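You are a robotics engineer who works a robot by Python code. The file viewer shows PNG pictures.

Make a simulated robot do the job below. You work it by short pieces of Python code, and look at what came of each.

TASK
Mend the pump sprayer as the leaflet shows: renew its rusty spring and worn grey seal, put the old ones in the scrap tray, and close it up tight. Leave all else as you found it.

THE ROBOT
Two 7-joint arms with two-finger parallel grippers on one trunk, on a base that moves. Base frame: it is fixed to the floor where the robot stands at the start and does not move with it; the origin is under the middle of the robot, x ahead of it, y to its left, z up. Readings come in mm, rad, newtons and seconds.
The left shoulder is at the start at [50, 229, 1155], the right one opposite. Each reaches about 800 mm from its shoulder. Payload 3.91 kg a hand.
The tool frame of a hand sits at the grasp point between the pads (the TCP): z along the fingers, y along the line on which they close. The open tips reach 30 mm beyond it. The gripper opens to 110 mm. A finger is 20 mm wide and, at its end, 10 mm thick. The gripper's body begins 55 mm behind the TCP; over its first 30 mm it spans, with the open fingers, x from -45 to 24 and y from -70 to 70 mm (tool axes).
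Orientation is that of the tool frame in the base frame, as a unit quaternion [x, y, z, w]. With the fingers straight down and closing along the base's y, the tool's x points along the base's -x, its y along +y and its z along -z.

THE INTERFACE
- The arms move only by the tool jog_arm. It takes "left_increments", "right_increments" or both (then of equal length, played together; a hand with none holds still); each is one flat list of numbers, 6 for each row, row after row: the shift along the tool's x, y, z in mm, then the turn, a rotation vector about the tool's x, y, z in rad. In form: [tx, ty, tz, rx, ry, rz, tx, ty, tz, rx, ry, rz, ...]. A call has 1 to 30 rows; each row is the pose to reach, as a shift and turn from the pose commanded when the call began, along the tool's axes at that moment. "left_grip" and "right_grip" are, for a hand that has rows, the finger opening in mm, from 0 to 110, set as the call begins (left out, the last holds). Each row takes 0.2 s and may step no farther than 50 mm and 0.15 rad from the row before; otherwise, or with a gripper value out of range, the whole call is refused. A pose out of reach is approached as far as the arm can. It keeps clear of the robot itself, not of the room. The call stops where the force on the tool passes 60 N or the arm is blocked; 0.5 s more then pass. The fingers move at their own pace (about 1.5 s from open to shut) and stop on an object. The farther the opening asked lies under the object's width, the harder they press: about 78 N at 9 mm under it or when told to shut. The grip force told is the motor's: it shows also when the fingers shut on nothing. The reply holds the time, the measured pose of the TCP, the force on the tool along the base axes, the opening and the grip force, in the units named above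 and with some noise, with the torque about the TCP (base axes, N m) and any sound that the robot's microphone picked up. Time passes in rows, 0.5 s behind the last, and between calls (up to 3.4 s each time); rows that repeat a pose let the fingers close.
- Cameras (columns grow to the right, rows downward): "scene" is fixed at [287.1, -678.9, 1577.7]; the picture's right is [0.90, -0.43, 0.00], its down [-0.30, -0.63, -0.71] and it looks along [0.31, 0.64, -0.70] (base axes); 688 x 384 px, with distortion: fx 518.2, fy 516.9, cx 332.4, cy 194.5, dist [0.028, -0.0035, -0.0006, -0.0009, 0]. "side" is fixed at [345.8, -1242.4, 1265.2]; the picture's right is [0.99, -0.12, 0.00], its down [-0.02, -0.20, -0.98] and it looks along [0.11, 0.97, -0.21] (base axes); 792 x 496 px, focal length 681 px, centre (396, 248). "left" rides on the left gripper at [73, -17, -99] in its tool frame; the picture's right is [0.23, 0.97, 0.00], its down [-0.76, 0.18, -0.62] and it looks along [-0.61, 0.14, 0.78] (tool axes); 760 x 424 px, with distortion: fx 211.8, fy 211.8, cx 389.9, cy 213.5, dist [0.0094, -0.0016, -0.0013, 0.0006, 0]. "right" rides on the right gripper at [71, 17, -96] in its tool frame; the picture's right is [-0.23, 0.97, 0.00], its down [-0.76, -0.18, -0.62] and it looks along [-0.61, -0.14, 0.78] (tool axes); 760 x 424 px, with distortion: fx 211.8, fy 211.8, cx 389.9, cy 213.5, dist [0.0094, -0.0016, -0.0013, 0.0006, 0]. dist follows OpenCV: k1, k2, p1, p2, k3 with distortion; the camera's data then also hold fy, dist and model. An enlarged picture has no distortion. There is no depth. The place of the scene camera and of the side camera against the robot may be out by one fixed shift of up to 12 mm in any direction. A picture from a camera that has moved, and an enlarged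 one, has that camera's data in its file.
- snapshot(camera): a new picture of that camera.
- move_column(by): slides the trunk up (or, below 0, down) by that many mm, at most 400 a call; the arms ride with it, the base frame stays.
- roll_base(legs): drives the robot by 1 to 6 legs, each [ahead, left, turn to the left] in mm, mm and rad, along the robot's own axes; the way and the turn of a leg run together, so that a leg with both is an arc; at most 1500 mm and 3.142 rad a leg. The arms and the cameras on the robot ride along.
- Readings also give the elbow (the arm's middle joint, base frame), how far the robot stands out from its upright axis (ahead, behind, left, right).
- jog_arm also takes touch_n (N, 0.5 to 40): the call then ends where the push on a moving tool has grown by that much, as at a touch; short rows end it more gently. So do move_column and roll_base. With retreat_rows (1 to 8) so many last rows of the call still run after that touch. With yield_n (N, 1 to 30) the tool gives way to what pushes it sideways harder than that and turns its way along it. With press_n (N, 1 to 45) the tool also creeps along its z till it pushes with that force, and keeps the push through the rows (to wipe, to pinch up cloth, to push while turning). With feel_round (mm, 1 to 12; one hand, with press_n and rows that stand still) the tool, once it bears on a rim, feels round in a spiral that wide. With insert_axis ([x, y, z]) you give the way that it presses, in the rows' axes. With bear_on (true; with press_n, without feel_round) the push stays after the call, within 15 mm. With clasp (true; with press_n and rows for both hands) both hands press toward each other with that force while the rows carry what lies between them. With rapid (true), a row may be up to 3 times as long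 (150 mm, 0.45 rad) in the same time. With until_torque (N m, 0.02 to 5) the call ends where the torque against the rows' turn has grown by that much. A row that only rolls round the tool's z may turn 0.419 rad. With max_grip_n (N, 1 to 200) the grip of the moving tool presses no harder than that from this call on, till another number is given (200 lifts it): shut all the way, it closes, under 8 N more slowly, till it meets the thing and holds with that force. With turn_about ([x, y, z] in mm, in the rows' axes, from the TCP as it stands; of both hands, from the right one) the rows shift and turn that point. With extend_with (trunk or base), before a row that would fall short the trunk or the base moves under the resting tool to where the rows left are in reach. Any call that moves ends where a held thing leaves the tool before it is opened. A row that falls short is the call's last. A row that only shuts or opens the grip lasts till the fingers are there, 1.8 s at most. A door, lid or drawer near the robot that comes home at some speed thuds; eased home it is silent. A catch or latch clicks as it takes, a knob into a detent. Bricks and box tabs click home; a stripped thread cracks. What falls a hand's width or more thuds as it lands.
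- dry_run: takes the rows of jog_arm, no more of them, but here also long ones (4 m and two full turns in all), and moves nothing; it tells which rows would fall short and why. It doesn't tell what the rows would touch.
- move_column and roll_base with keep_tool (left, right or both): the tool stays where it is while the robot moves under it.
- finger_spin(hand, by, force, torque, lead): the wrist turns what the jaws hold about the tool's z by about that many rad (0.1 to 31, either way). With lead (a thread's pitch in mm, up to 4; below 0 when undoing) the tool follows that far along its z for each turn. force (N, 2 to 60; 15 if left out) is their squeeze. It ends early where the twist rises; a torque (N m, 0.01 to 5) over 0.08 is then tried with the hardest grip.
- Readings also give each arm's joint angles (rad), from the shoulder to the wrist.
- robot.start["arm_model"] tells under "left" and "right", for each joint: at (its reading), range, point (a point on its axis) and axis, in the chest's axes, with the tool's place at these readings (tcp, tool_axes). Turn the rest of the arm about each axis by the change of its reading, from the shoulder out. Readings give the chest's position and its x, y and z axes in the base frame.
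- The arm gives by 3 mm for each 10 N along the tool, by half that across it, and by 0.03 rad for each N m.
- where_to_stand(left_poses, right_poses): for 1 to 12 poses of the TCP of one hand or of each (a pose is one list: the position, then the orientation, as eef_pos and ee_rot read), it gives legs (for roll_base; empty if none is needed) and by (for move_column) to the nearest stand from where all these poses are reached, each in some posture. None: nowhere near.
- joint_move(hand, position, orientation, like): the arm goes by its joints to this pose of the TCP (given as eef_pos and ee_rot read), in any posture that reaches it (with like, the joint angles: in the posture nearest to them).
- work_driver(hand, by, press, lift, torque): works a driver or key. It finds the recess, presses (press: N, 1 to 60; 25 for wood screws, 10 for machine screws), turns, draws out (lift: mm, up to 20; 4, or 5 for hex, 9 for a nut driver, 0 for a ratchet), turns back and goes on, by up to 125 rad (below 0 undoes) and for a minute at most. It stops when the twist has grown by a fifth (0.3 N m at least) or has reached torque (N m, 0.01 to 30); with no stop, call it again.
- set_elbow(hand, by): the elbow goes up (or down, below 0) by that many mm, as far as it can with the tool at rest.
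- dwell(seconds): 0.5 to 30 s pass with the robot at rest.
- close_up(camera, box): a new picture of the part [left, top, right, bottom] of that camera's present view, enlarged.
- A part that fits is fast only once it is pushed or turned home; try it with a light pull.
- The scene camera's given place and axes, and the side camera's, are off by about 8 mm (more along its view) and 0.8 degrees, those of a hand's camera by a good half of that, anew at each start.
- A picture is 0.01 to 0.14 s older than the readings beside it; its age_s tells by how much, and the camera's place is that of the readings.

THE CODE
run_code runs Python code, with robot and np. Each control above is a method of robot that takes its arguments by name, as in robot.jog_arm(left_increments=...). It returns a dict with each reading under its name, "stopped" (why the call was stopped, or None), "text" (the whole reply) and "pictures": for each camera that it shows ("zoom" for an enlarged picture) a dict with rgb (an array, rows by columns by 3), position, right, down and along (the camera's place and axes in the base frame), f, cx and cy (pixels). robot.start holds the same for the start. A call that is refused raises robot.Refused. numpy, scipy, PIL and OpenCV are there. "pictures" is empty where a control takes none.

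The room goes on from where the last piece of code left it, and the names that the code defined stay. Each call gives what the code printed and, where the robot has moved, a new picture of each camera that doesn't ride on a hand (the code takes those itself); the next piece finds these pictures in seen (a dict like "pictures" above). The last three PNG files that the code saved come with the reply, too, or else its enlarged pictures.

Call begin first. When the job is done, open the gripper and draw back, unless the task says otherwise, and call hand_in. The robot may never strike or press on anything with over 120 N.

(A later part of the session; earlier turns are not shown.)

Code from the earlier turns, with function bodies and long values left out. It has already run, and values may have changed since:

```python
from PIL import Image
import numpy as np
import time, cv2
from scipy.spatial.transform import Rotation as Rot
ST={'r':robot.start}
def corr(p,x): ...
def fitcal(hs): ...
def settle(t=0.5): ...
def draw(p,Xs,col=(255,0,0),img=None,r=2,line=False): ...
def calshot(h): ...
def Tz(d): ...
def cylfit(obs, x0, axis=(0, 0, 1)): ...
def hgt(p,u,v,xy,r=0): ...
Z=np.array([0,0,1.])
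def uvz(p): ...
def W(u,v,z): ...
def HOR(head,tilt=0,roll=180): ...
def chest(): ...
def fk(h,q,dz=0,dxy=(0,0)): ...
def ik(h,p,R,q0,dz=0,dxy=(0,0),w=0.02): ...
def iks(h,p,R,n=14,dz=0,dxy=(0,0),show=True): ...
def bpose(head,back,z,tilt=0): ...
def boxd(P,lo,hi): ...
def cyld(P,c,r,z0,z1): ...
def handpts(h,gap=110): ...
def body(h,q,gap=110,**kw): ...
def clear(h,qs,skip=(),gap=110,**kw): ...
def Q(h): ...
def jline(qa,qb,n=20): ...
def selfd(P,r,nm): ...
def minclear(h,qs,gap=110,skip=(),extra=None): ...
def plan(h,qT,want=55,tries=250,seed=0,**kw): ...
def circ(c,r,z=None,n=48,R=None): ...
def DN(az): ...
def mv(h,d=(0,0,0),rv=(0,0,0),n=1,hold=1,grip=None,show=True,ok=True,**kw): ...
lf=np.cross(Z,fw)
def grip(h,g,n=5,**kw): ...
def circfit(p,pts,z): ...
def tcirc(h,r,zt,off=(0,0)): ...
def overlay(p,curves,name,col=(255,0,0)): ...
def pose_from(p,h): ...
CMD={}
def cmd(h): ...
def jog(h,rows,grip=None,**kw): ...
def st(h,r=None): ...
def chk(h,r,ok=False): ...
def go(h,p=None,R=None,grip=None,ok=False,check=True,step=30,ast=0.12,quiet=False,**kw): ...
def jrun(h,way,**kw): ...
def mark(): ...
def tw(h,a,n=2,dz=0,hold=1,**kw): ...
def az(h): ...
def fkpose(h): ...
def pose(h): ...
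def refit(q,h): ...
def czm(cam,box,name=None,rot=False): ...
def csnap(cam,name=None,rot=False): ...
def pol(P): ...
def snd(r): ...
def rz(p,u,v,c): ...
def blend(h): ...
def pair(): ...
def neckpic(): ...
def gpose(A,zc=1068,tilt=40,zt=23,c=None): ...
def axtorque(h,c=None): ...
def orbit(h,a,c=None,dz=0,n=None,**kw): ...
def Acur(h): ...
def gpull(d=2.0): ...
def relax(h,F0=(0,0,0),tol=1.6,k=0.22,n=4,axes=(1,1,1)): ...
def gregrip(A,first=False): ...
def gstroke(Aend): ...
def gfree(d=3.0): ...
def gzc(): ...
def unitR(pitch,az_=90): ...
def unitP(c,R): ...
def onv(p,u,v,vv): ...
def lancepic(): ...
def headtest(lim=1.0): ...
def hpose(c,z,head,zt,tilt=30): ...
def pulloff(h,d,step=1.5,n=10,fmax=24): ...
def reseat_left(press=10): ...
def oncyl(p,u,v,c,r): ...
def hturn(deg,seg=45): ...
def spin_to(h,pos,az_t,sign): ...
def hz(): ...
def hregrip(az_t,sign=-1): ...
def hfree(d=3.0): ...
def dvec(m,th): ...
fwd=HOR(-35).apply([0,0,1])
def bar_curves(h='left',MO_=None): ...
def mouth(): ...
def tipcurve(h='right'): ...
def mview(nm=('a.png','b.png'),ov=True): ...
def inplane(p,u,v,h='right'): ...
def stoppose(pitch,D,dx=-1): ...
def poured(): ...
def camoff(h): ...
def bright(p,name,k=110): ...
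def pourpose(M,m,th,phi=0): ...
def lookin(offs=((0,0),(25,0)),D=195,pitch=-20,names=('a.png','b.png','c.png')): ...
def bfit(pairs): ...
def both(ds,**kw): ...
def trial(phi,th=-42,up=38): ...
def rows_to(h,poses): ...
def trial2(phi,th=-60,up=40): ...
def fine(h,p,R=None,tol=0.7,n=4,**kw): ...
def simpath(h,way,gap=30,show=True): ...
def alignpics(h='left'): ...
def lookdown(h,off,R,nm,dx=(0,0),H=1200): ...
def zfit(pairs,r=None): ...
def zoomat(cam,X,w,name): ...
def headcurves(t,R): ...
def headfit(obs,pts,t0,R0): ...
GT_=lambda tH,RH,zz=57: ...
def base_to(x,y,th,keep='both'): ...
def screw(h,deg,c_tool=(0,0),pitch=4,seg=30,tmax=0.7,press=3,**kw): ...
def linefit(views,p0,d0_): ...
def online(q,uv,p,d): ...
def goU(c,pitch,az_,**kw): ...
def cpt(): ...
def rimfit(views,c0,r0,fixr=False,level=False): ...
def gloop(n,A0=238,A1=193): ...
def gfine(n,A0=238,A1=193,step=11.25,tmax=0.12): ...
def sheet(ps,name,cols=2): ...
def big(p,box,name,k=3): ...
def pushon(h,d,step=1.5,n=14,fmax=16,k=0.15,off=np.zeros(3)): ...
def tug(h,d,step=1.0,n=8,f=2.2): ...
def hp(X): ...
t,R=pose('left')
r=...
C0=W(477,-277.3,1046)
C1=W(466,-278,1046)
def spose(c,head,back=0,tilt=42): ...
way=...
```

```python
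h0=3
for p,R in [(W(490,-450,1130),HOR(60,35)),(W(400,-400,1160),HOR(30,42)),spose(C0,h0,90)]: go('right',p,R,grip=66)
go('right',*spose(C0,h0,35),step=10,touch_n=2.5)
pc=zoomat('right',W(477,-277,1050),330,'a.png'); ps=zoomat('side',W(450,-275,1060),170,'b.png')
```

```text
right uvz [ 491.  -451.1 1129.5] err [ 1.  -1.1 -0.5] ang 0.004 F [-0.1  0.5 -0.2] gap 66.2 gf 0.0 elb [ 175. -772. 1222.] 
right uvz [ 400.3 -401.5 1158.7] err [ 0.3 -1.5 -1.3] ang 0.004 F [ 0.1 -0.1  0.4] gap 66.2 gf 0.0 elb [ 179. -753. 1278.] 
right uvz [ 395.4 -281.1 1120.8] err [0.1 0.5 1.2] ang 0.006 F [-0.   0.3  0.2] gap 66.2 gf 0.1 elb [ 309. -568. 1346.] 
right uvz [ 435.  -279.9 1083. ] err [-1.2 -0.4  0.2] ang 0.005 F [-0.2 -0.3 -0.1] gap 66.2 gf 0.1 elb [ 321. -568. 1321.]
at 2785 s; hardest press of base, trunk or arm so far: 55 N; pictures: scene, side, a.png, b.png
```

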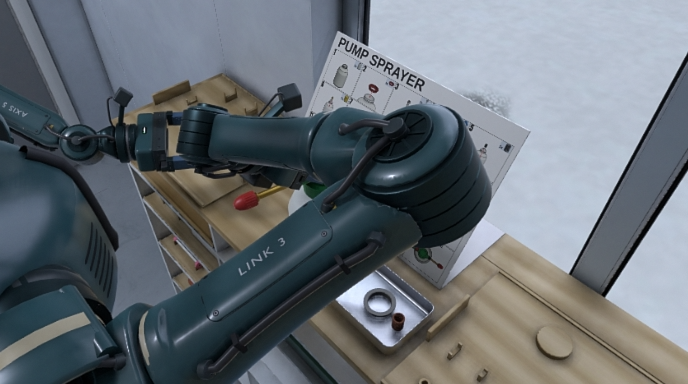

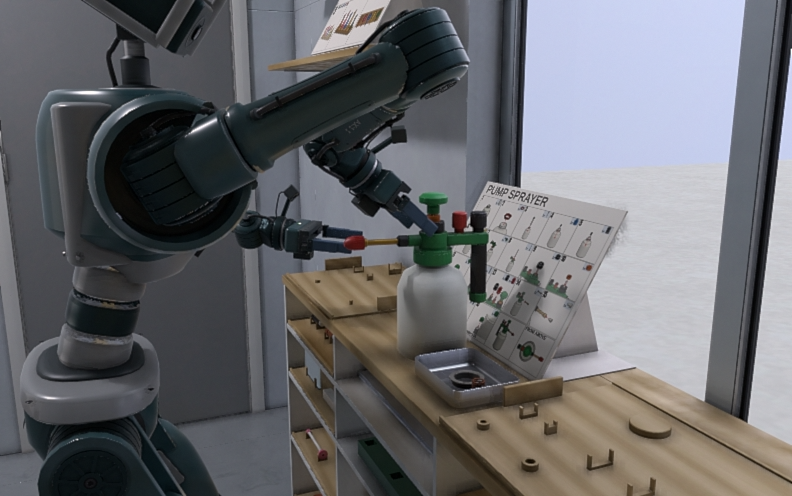

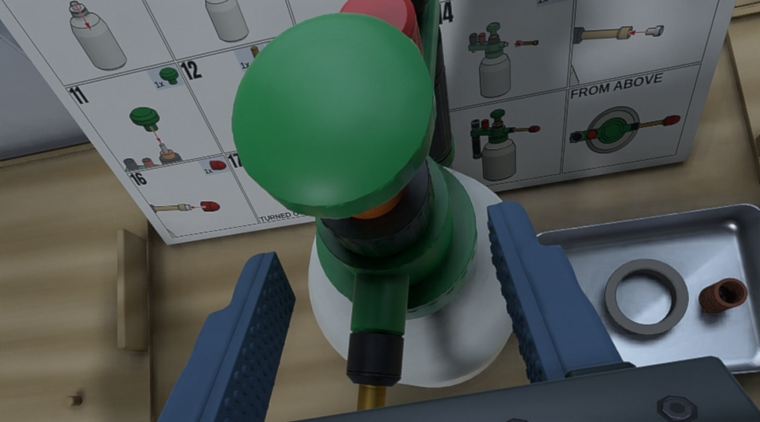

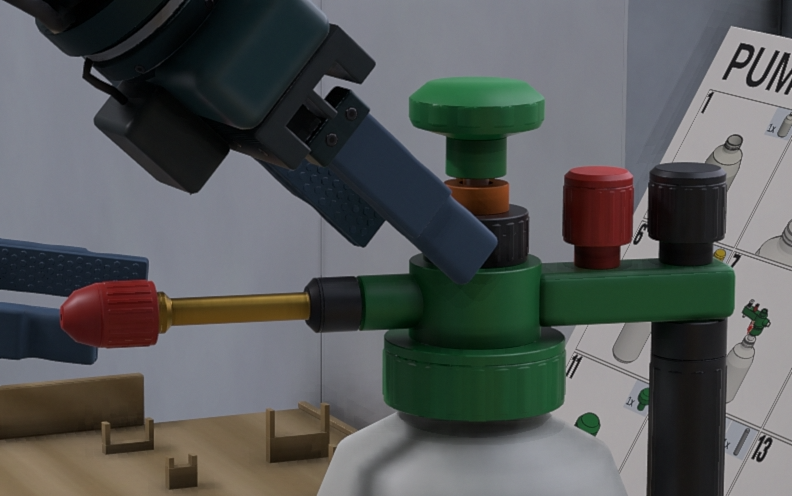

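```python
go('right',*spose(C0,h0,0),step=5,touch_n=2.5); fine('right',spose(C0,h0)[0],tol=1.0,n=2)
ps=zoomat('side',W(450,-275,1060),170,'a.png')
grip('right',38,n=7); st('right',settle())
CMD.pop('right',None); mv('right',Z*6,n=4); st('right',settle())
ps=zoomat('side',W(470,-275,980),330,'b.png')
```

```text
right uvz [ 461.5 -278.2 1058.2] err [-0.7 -0.1 -1.1] ang 0.005 F [-0.  -0.3  0. ] gap 66.2 gf 0.1 elb [ 330. -563. 1307.] 
right fine [ 461.1 -276.9 1057.8] err [-1.1  1.2 -1.6]
right uvz [ 461.  -277.2 1057.9] F [-0.3 -0.8 -0.2] T [ 0.02 -0.01  0.  ] gap 45.6 gf 63.5 
right uvz [ 461.  -277.1 1057.9] F [ 0.2 -1.2  0.1] T [ 0.02  0.01 -0.03] gap 45.6 gf 63.0 
right uvz [ 462.1 -277.  1062.3] F [-0.2 -0.2 -5.3] T [0.   0.15 0.03] gap 45.6 gf 63.8 
right uvz [ 462.2 -277.  1062.5] F [-0.  -0.3 -5. ] T [-0.    0.09  0.  ] gap 45.6 gf 62.8
at 2794 s; hardest press of base, trunk or arm so far: 55 N; pictures: scene, side, a.png, b.png
```

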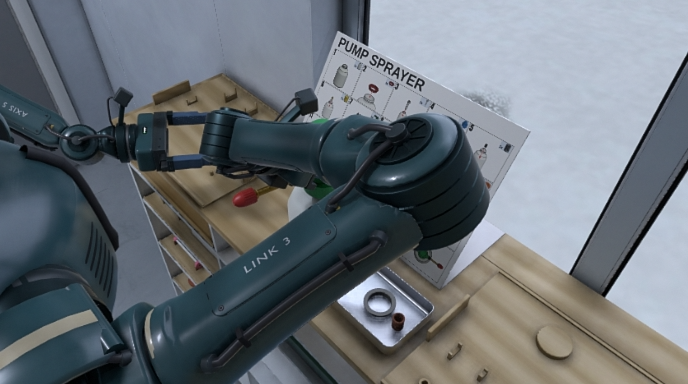

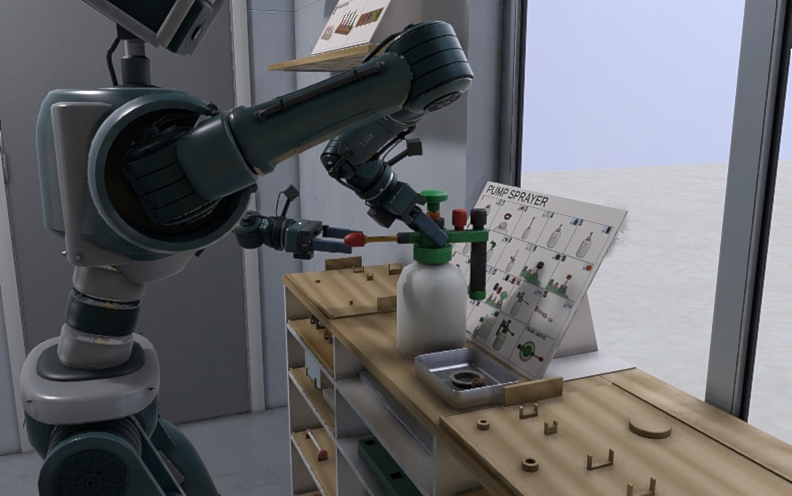

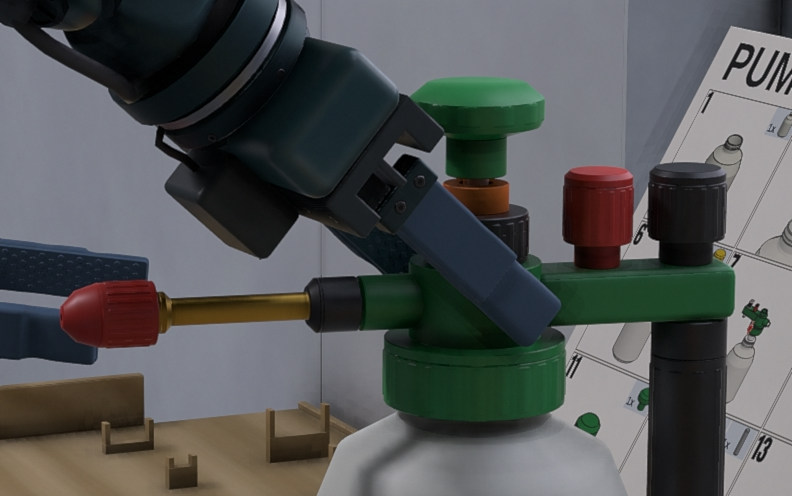

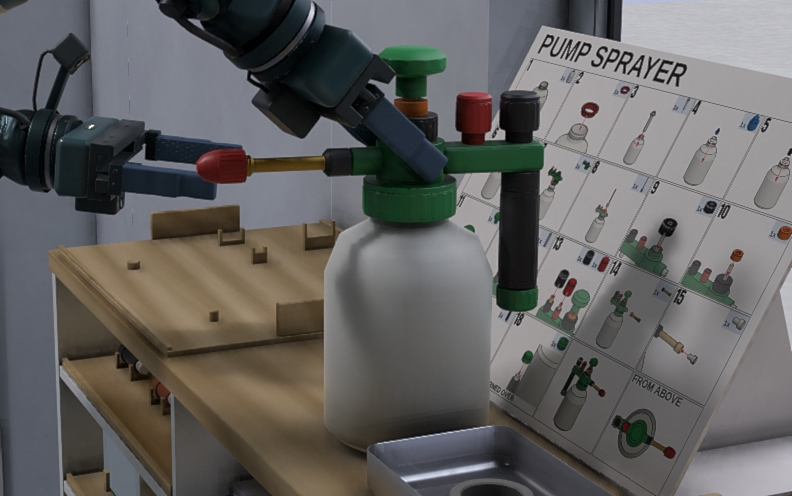

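```python
mv('right',Z*3,n=2); settle()
c_=cpt(); Rs=pose('right')[1]; t_=pose('right')[0]
def turnpose(f):
    Rk=Rot.from_rotvec([0,0,np.radians(101.5*f)]); c=np.array([*C0[:2],0]); return c+(C1-C0)*f+Rk.apply(t_-c),Rk*Rs
for k in range(1,7):
    go('right',*turnpose(k/6),ast=0.04,step=5)
    F=np.array(ST['r']['right_mean force'])
    if np.linalg.norm(F-[0,0,-5])>2.5: print('check'); break
ps=zoomat('scene',W(466,-278,980),260,'b.png')
```

```text
right uvz [ 462.1 -277.3 1067.5] F [ 0.2 -0.3 -5.2] T [-0.05  0.11 -0.02] gap 45.6 gf 63.5 
right uvz [ 461.8 -281.7 1068.2] err [1.5 0.  0.7] ang 0.006 F [ 0.   0.1 -5.4] gap 45.6 gf 63.4 elb [ 313. -612. 1304.] 
right uvz [ 460.3 -285.7 1067.7] err [0.  0.2 0.2] ang 0.005 F [ 0.2  0.  -4.9] gap 45.6 gf 63.1 elb [ 293. -646. 1303.] 
right uvz [ 462.6 -289.9 1066.4] err [ 1.1 -0.4 -1.1] ang 0.004 F [-0.1  0.3 -4.9] gap 45.6 gf 63.4 elb [ 277. -661. 1314.] 
right uvz [ 464.6 -291.7 1068.3] err [1.1 0.4 0.8] ang 0.006 F [-0.3 -0.1 -4.9] gap 45.6 gf 63.2 elb [ 278. -681. 1267.] 
right uvz [ 466.  -293.3 1067.8] err [-0.   0.1  0.3] ang 0.003 F [-0.3  0.1 -5.2] gap 45.6 gf 63.0 elb [ 295. -680. 1227.] 
right uvz [ 468.4 -294.3 1067.1] err [-0.5 -1.  -0.3] ang 0.006 F [ 0.4  0.1 -5.1] gap 45.6 gf 62.7 elb [ 312. -660. 1210.]
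at 2811 s; hardest press of base, trunk or arm so far: 55 N; pictures: scene, side, b.png
```

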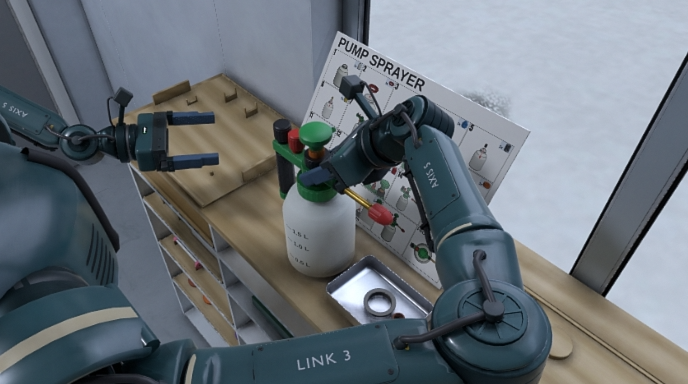

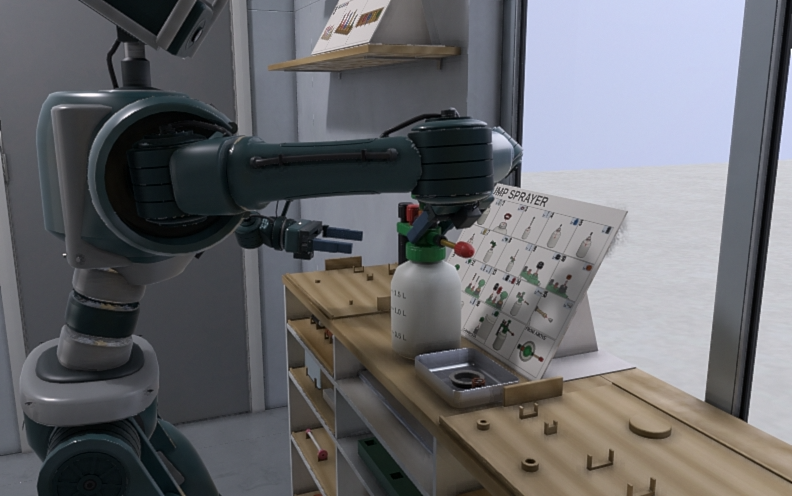

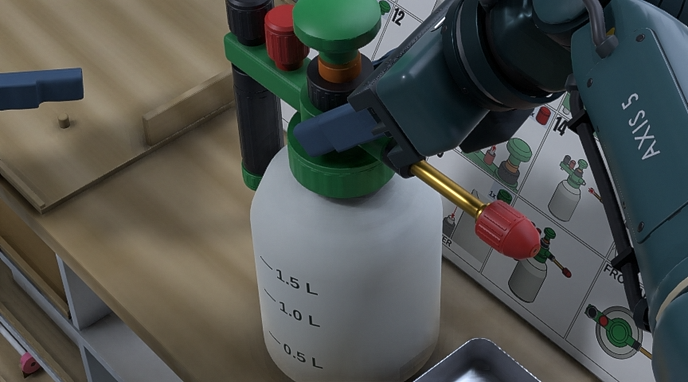

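```python
t,R=cmd('right')
for k in range(12):
    jog('right',[[*R.inv().apply(-Z*1.5),0,0,0]]*2); snd(settle()); F=ST['r']['right_mean force'][2]
    print(pose('right')[0][2].round(1),F)
    if F>-0.8: break
grip('right',64,n=5); CMD.pop('right',None); zr=pose('right')[1].apply([0,0,1])
r=mv('right',-zr*50,n=8,touch_n=2.5)
if not r['stopped']: mv('right',-zr*60+Z*10,n=4); go('right',W(430,-540,1180),HOR(70,42),grip=80)
sc_=csnap('scene'); sd_=csnap('side')
def crop(p,b,k=3): x0,y0,x1,y1=b; return cv2.resize(p['rgb'][y0:y1,x0:x1],None,fx=k,fy=k,interpolation=cv2.INTER_CUBIC)
Image.fromarray(np.hstack([crop(robot.start['pictures']['scene'],[230,90,470,370]),crop(sc_,[230,90,470,370])])).save('a.png')
Image.fromarray(np.hstack([crop(robot.start['pictures']['side'],[330,170,570,430]),crop(sd_,[330,170,570,430])])).save('b.png')
```

```text
1066.3 -5.39
1065.8 -5.05
1063.1 -5.1
1061.9 -5.41
1060.7 -5.3
1060.0 -4.48
1059.9 -0.74
right uvz [ 469.3 -294.5 1059. ] F [ 0.1  0.  -0.4] T [0.   0.   0.01] gap 63.4 gf 0.1 
right uvz [ 478.7 -329.5 1092.2] F [-0.6  0.4  0.1] T [-0.01 -0.03  0.02] gap 63.4 gf 0.0 
right uvz [ 488.3 -372.8 1142.8] F [0.2 0.1 0.9] T [-0.02 -0.    0.01] gap 63.4 gf 0.0 
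right uvz [ 427.  -541.  1179.8] err [-3.  -1.  -0.2] ang 0.005 F [-0.  -0.1 -0.2] gap 79.9 gf 0.2 elb [ 117. -790. 1212.]
at 2827 s; hardest press of base, trunk or arm so far: 55 N; pictures: scene, side, a.png, b.png
```

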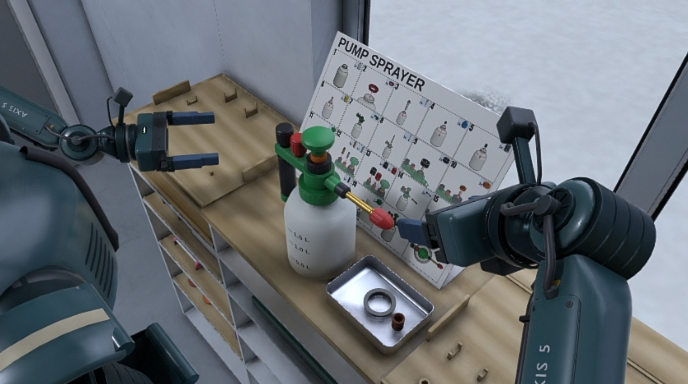

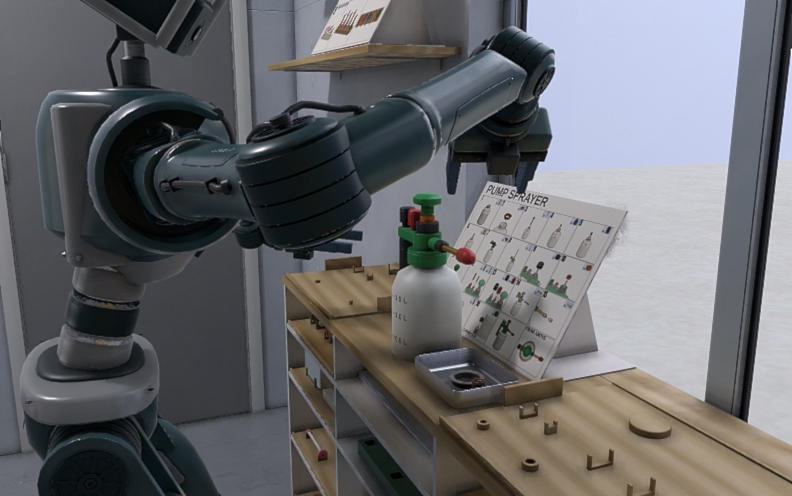

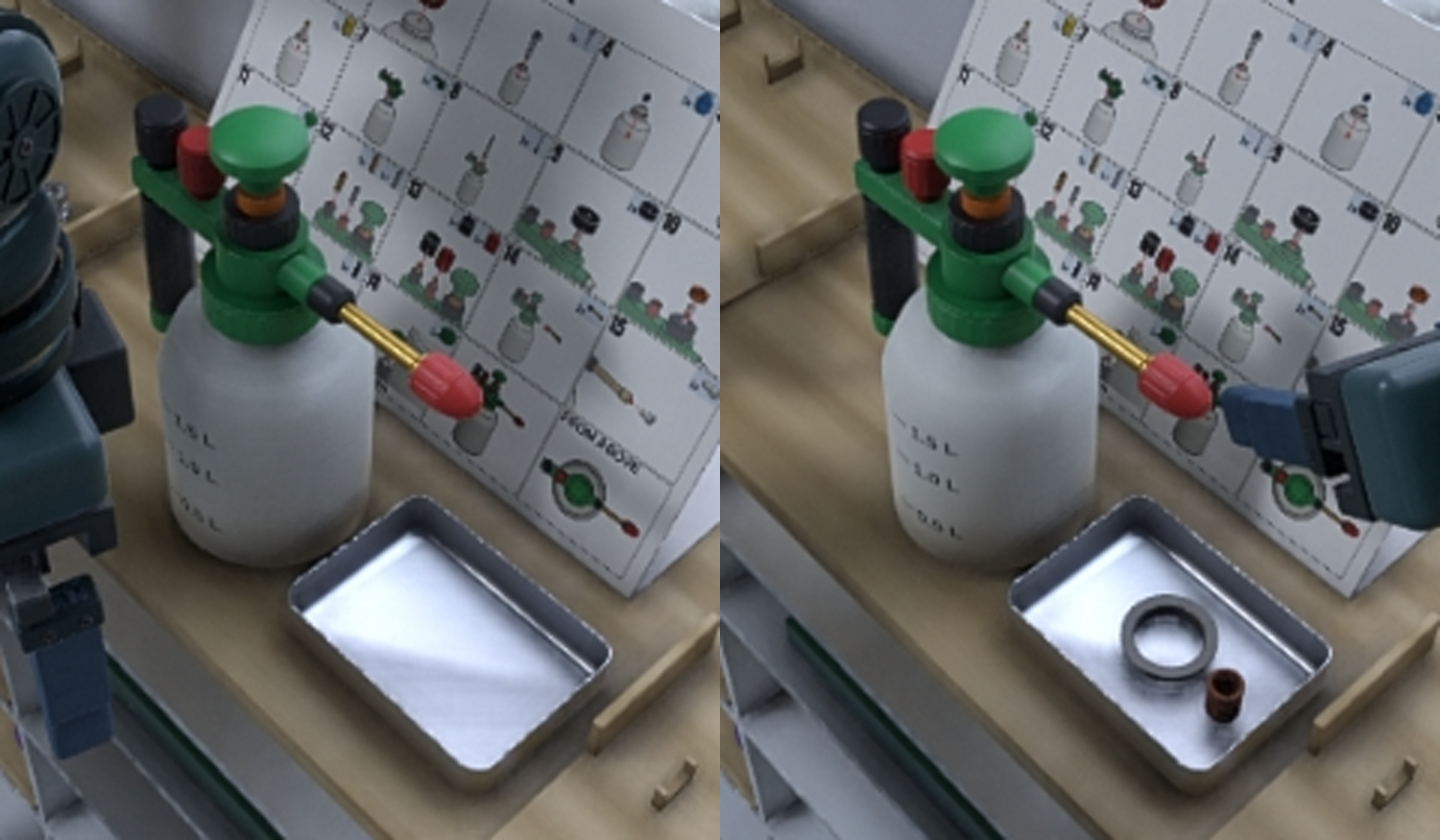

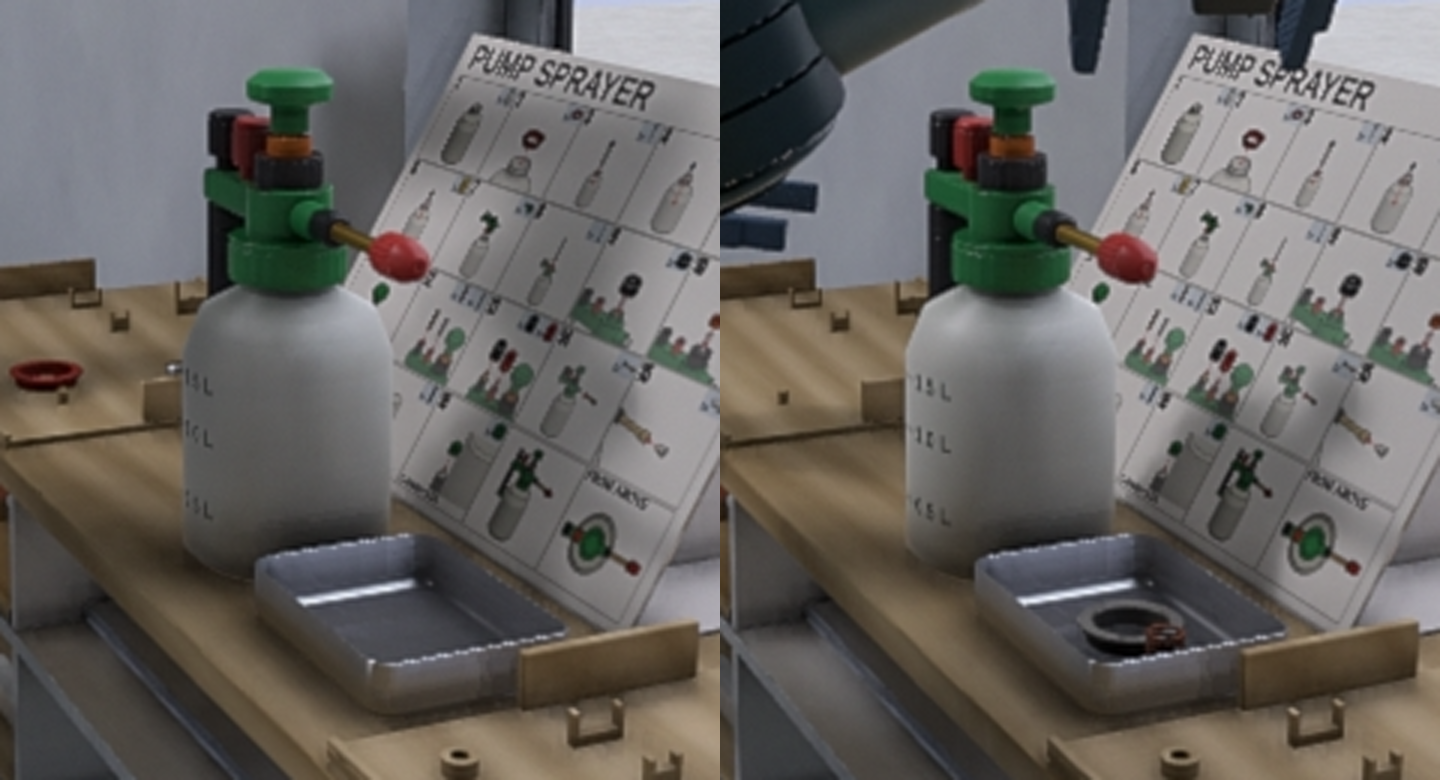

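```python
simpath('right',[(W(380,-640,1130),HOR(45,45))])
go('right',W(380,-640,1130),HOR(45,45),grip=110); settle(2.0)
sc_=csnap('scene'); sd_=csnap('side'); S=robot.start['pictures']
Image.fromarray(np.vstack([np.hstack([S['scene']['rgb'],sc_['rgb']]),np.hstack([S['side']['rgb'][:,104:],sd_['rgb'][:,104:]])])).save('a.png')
zoomat('left',W(466,-250,1010),330,'b.png'); zoomat('right',W(466,-330,960),330,'c.png'); st('left'); st('right')
```

```text
[ 1.88  1.8  -1.57  2.06 -1.11  1.18 -0.53] 0.0 elb [   5. -794. 1173.] {}
right uvz [ 383.1 -636.4 1129.2] err [ 3.1  3.6 -0.8] ang 0.007 F [0.1 0.1 0.3] gap 109.7 gf 0.1 elb [  10. -797. 1170.] 
left uvz [ 399.9  -30.4 1001. ] F [-0.1 -0.1 -0. ] T [-0.01  0.02  0.  ] gap 110.1 gf 0.0 
right uvz [ 383.1 -636.3 1129.2] F [ 0.  -0.1 -0.2] T [ 0.01 -0.01  0.  ] gap 109.7 gf 0.0
at 2831 s; hardest press of base, trunk or arm so far: 55 N; pictures: scene, side, a.png, b.png, c.png
```

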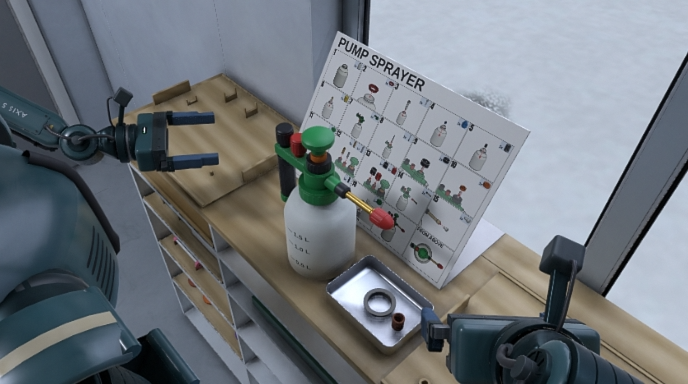

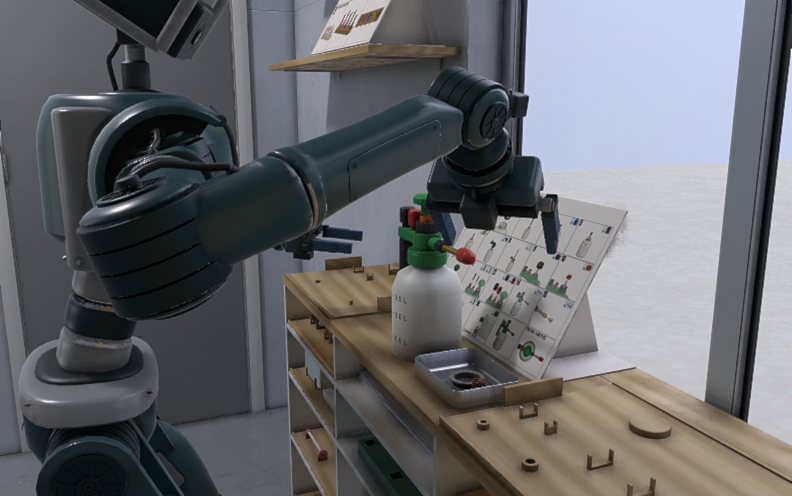

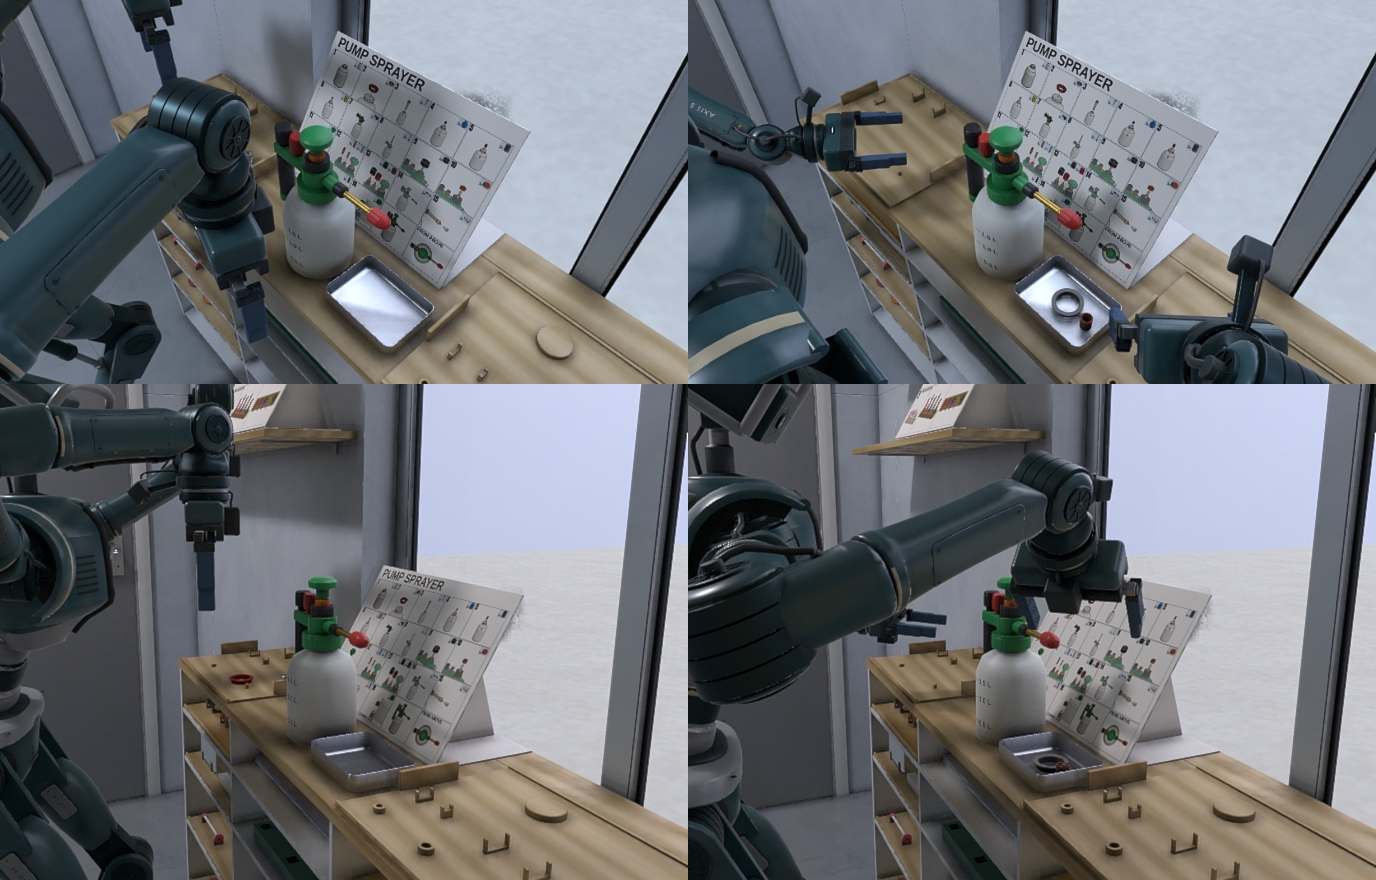

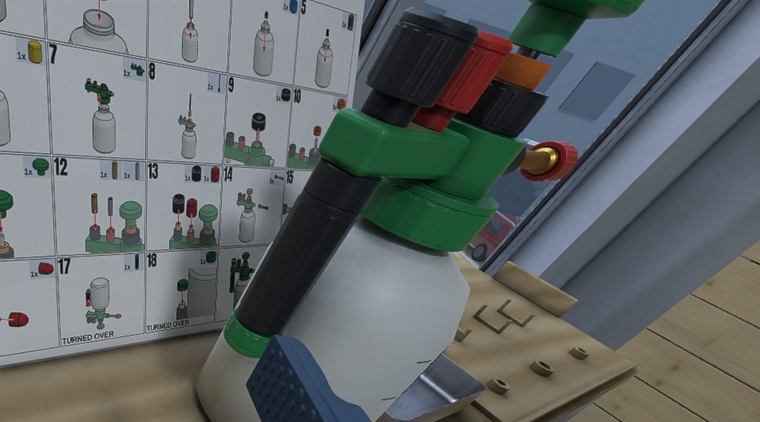

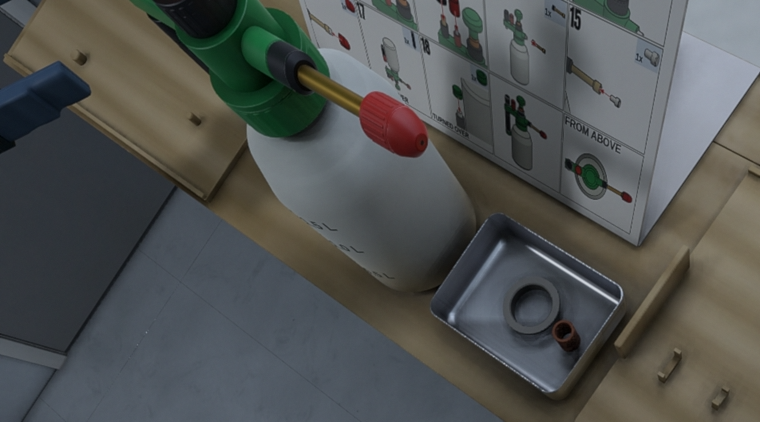

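Request:
hand_in()

```text
Handed in.
```

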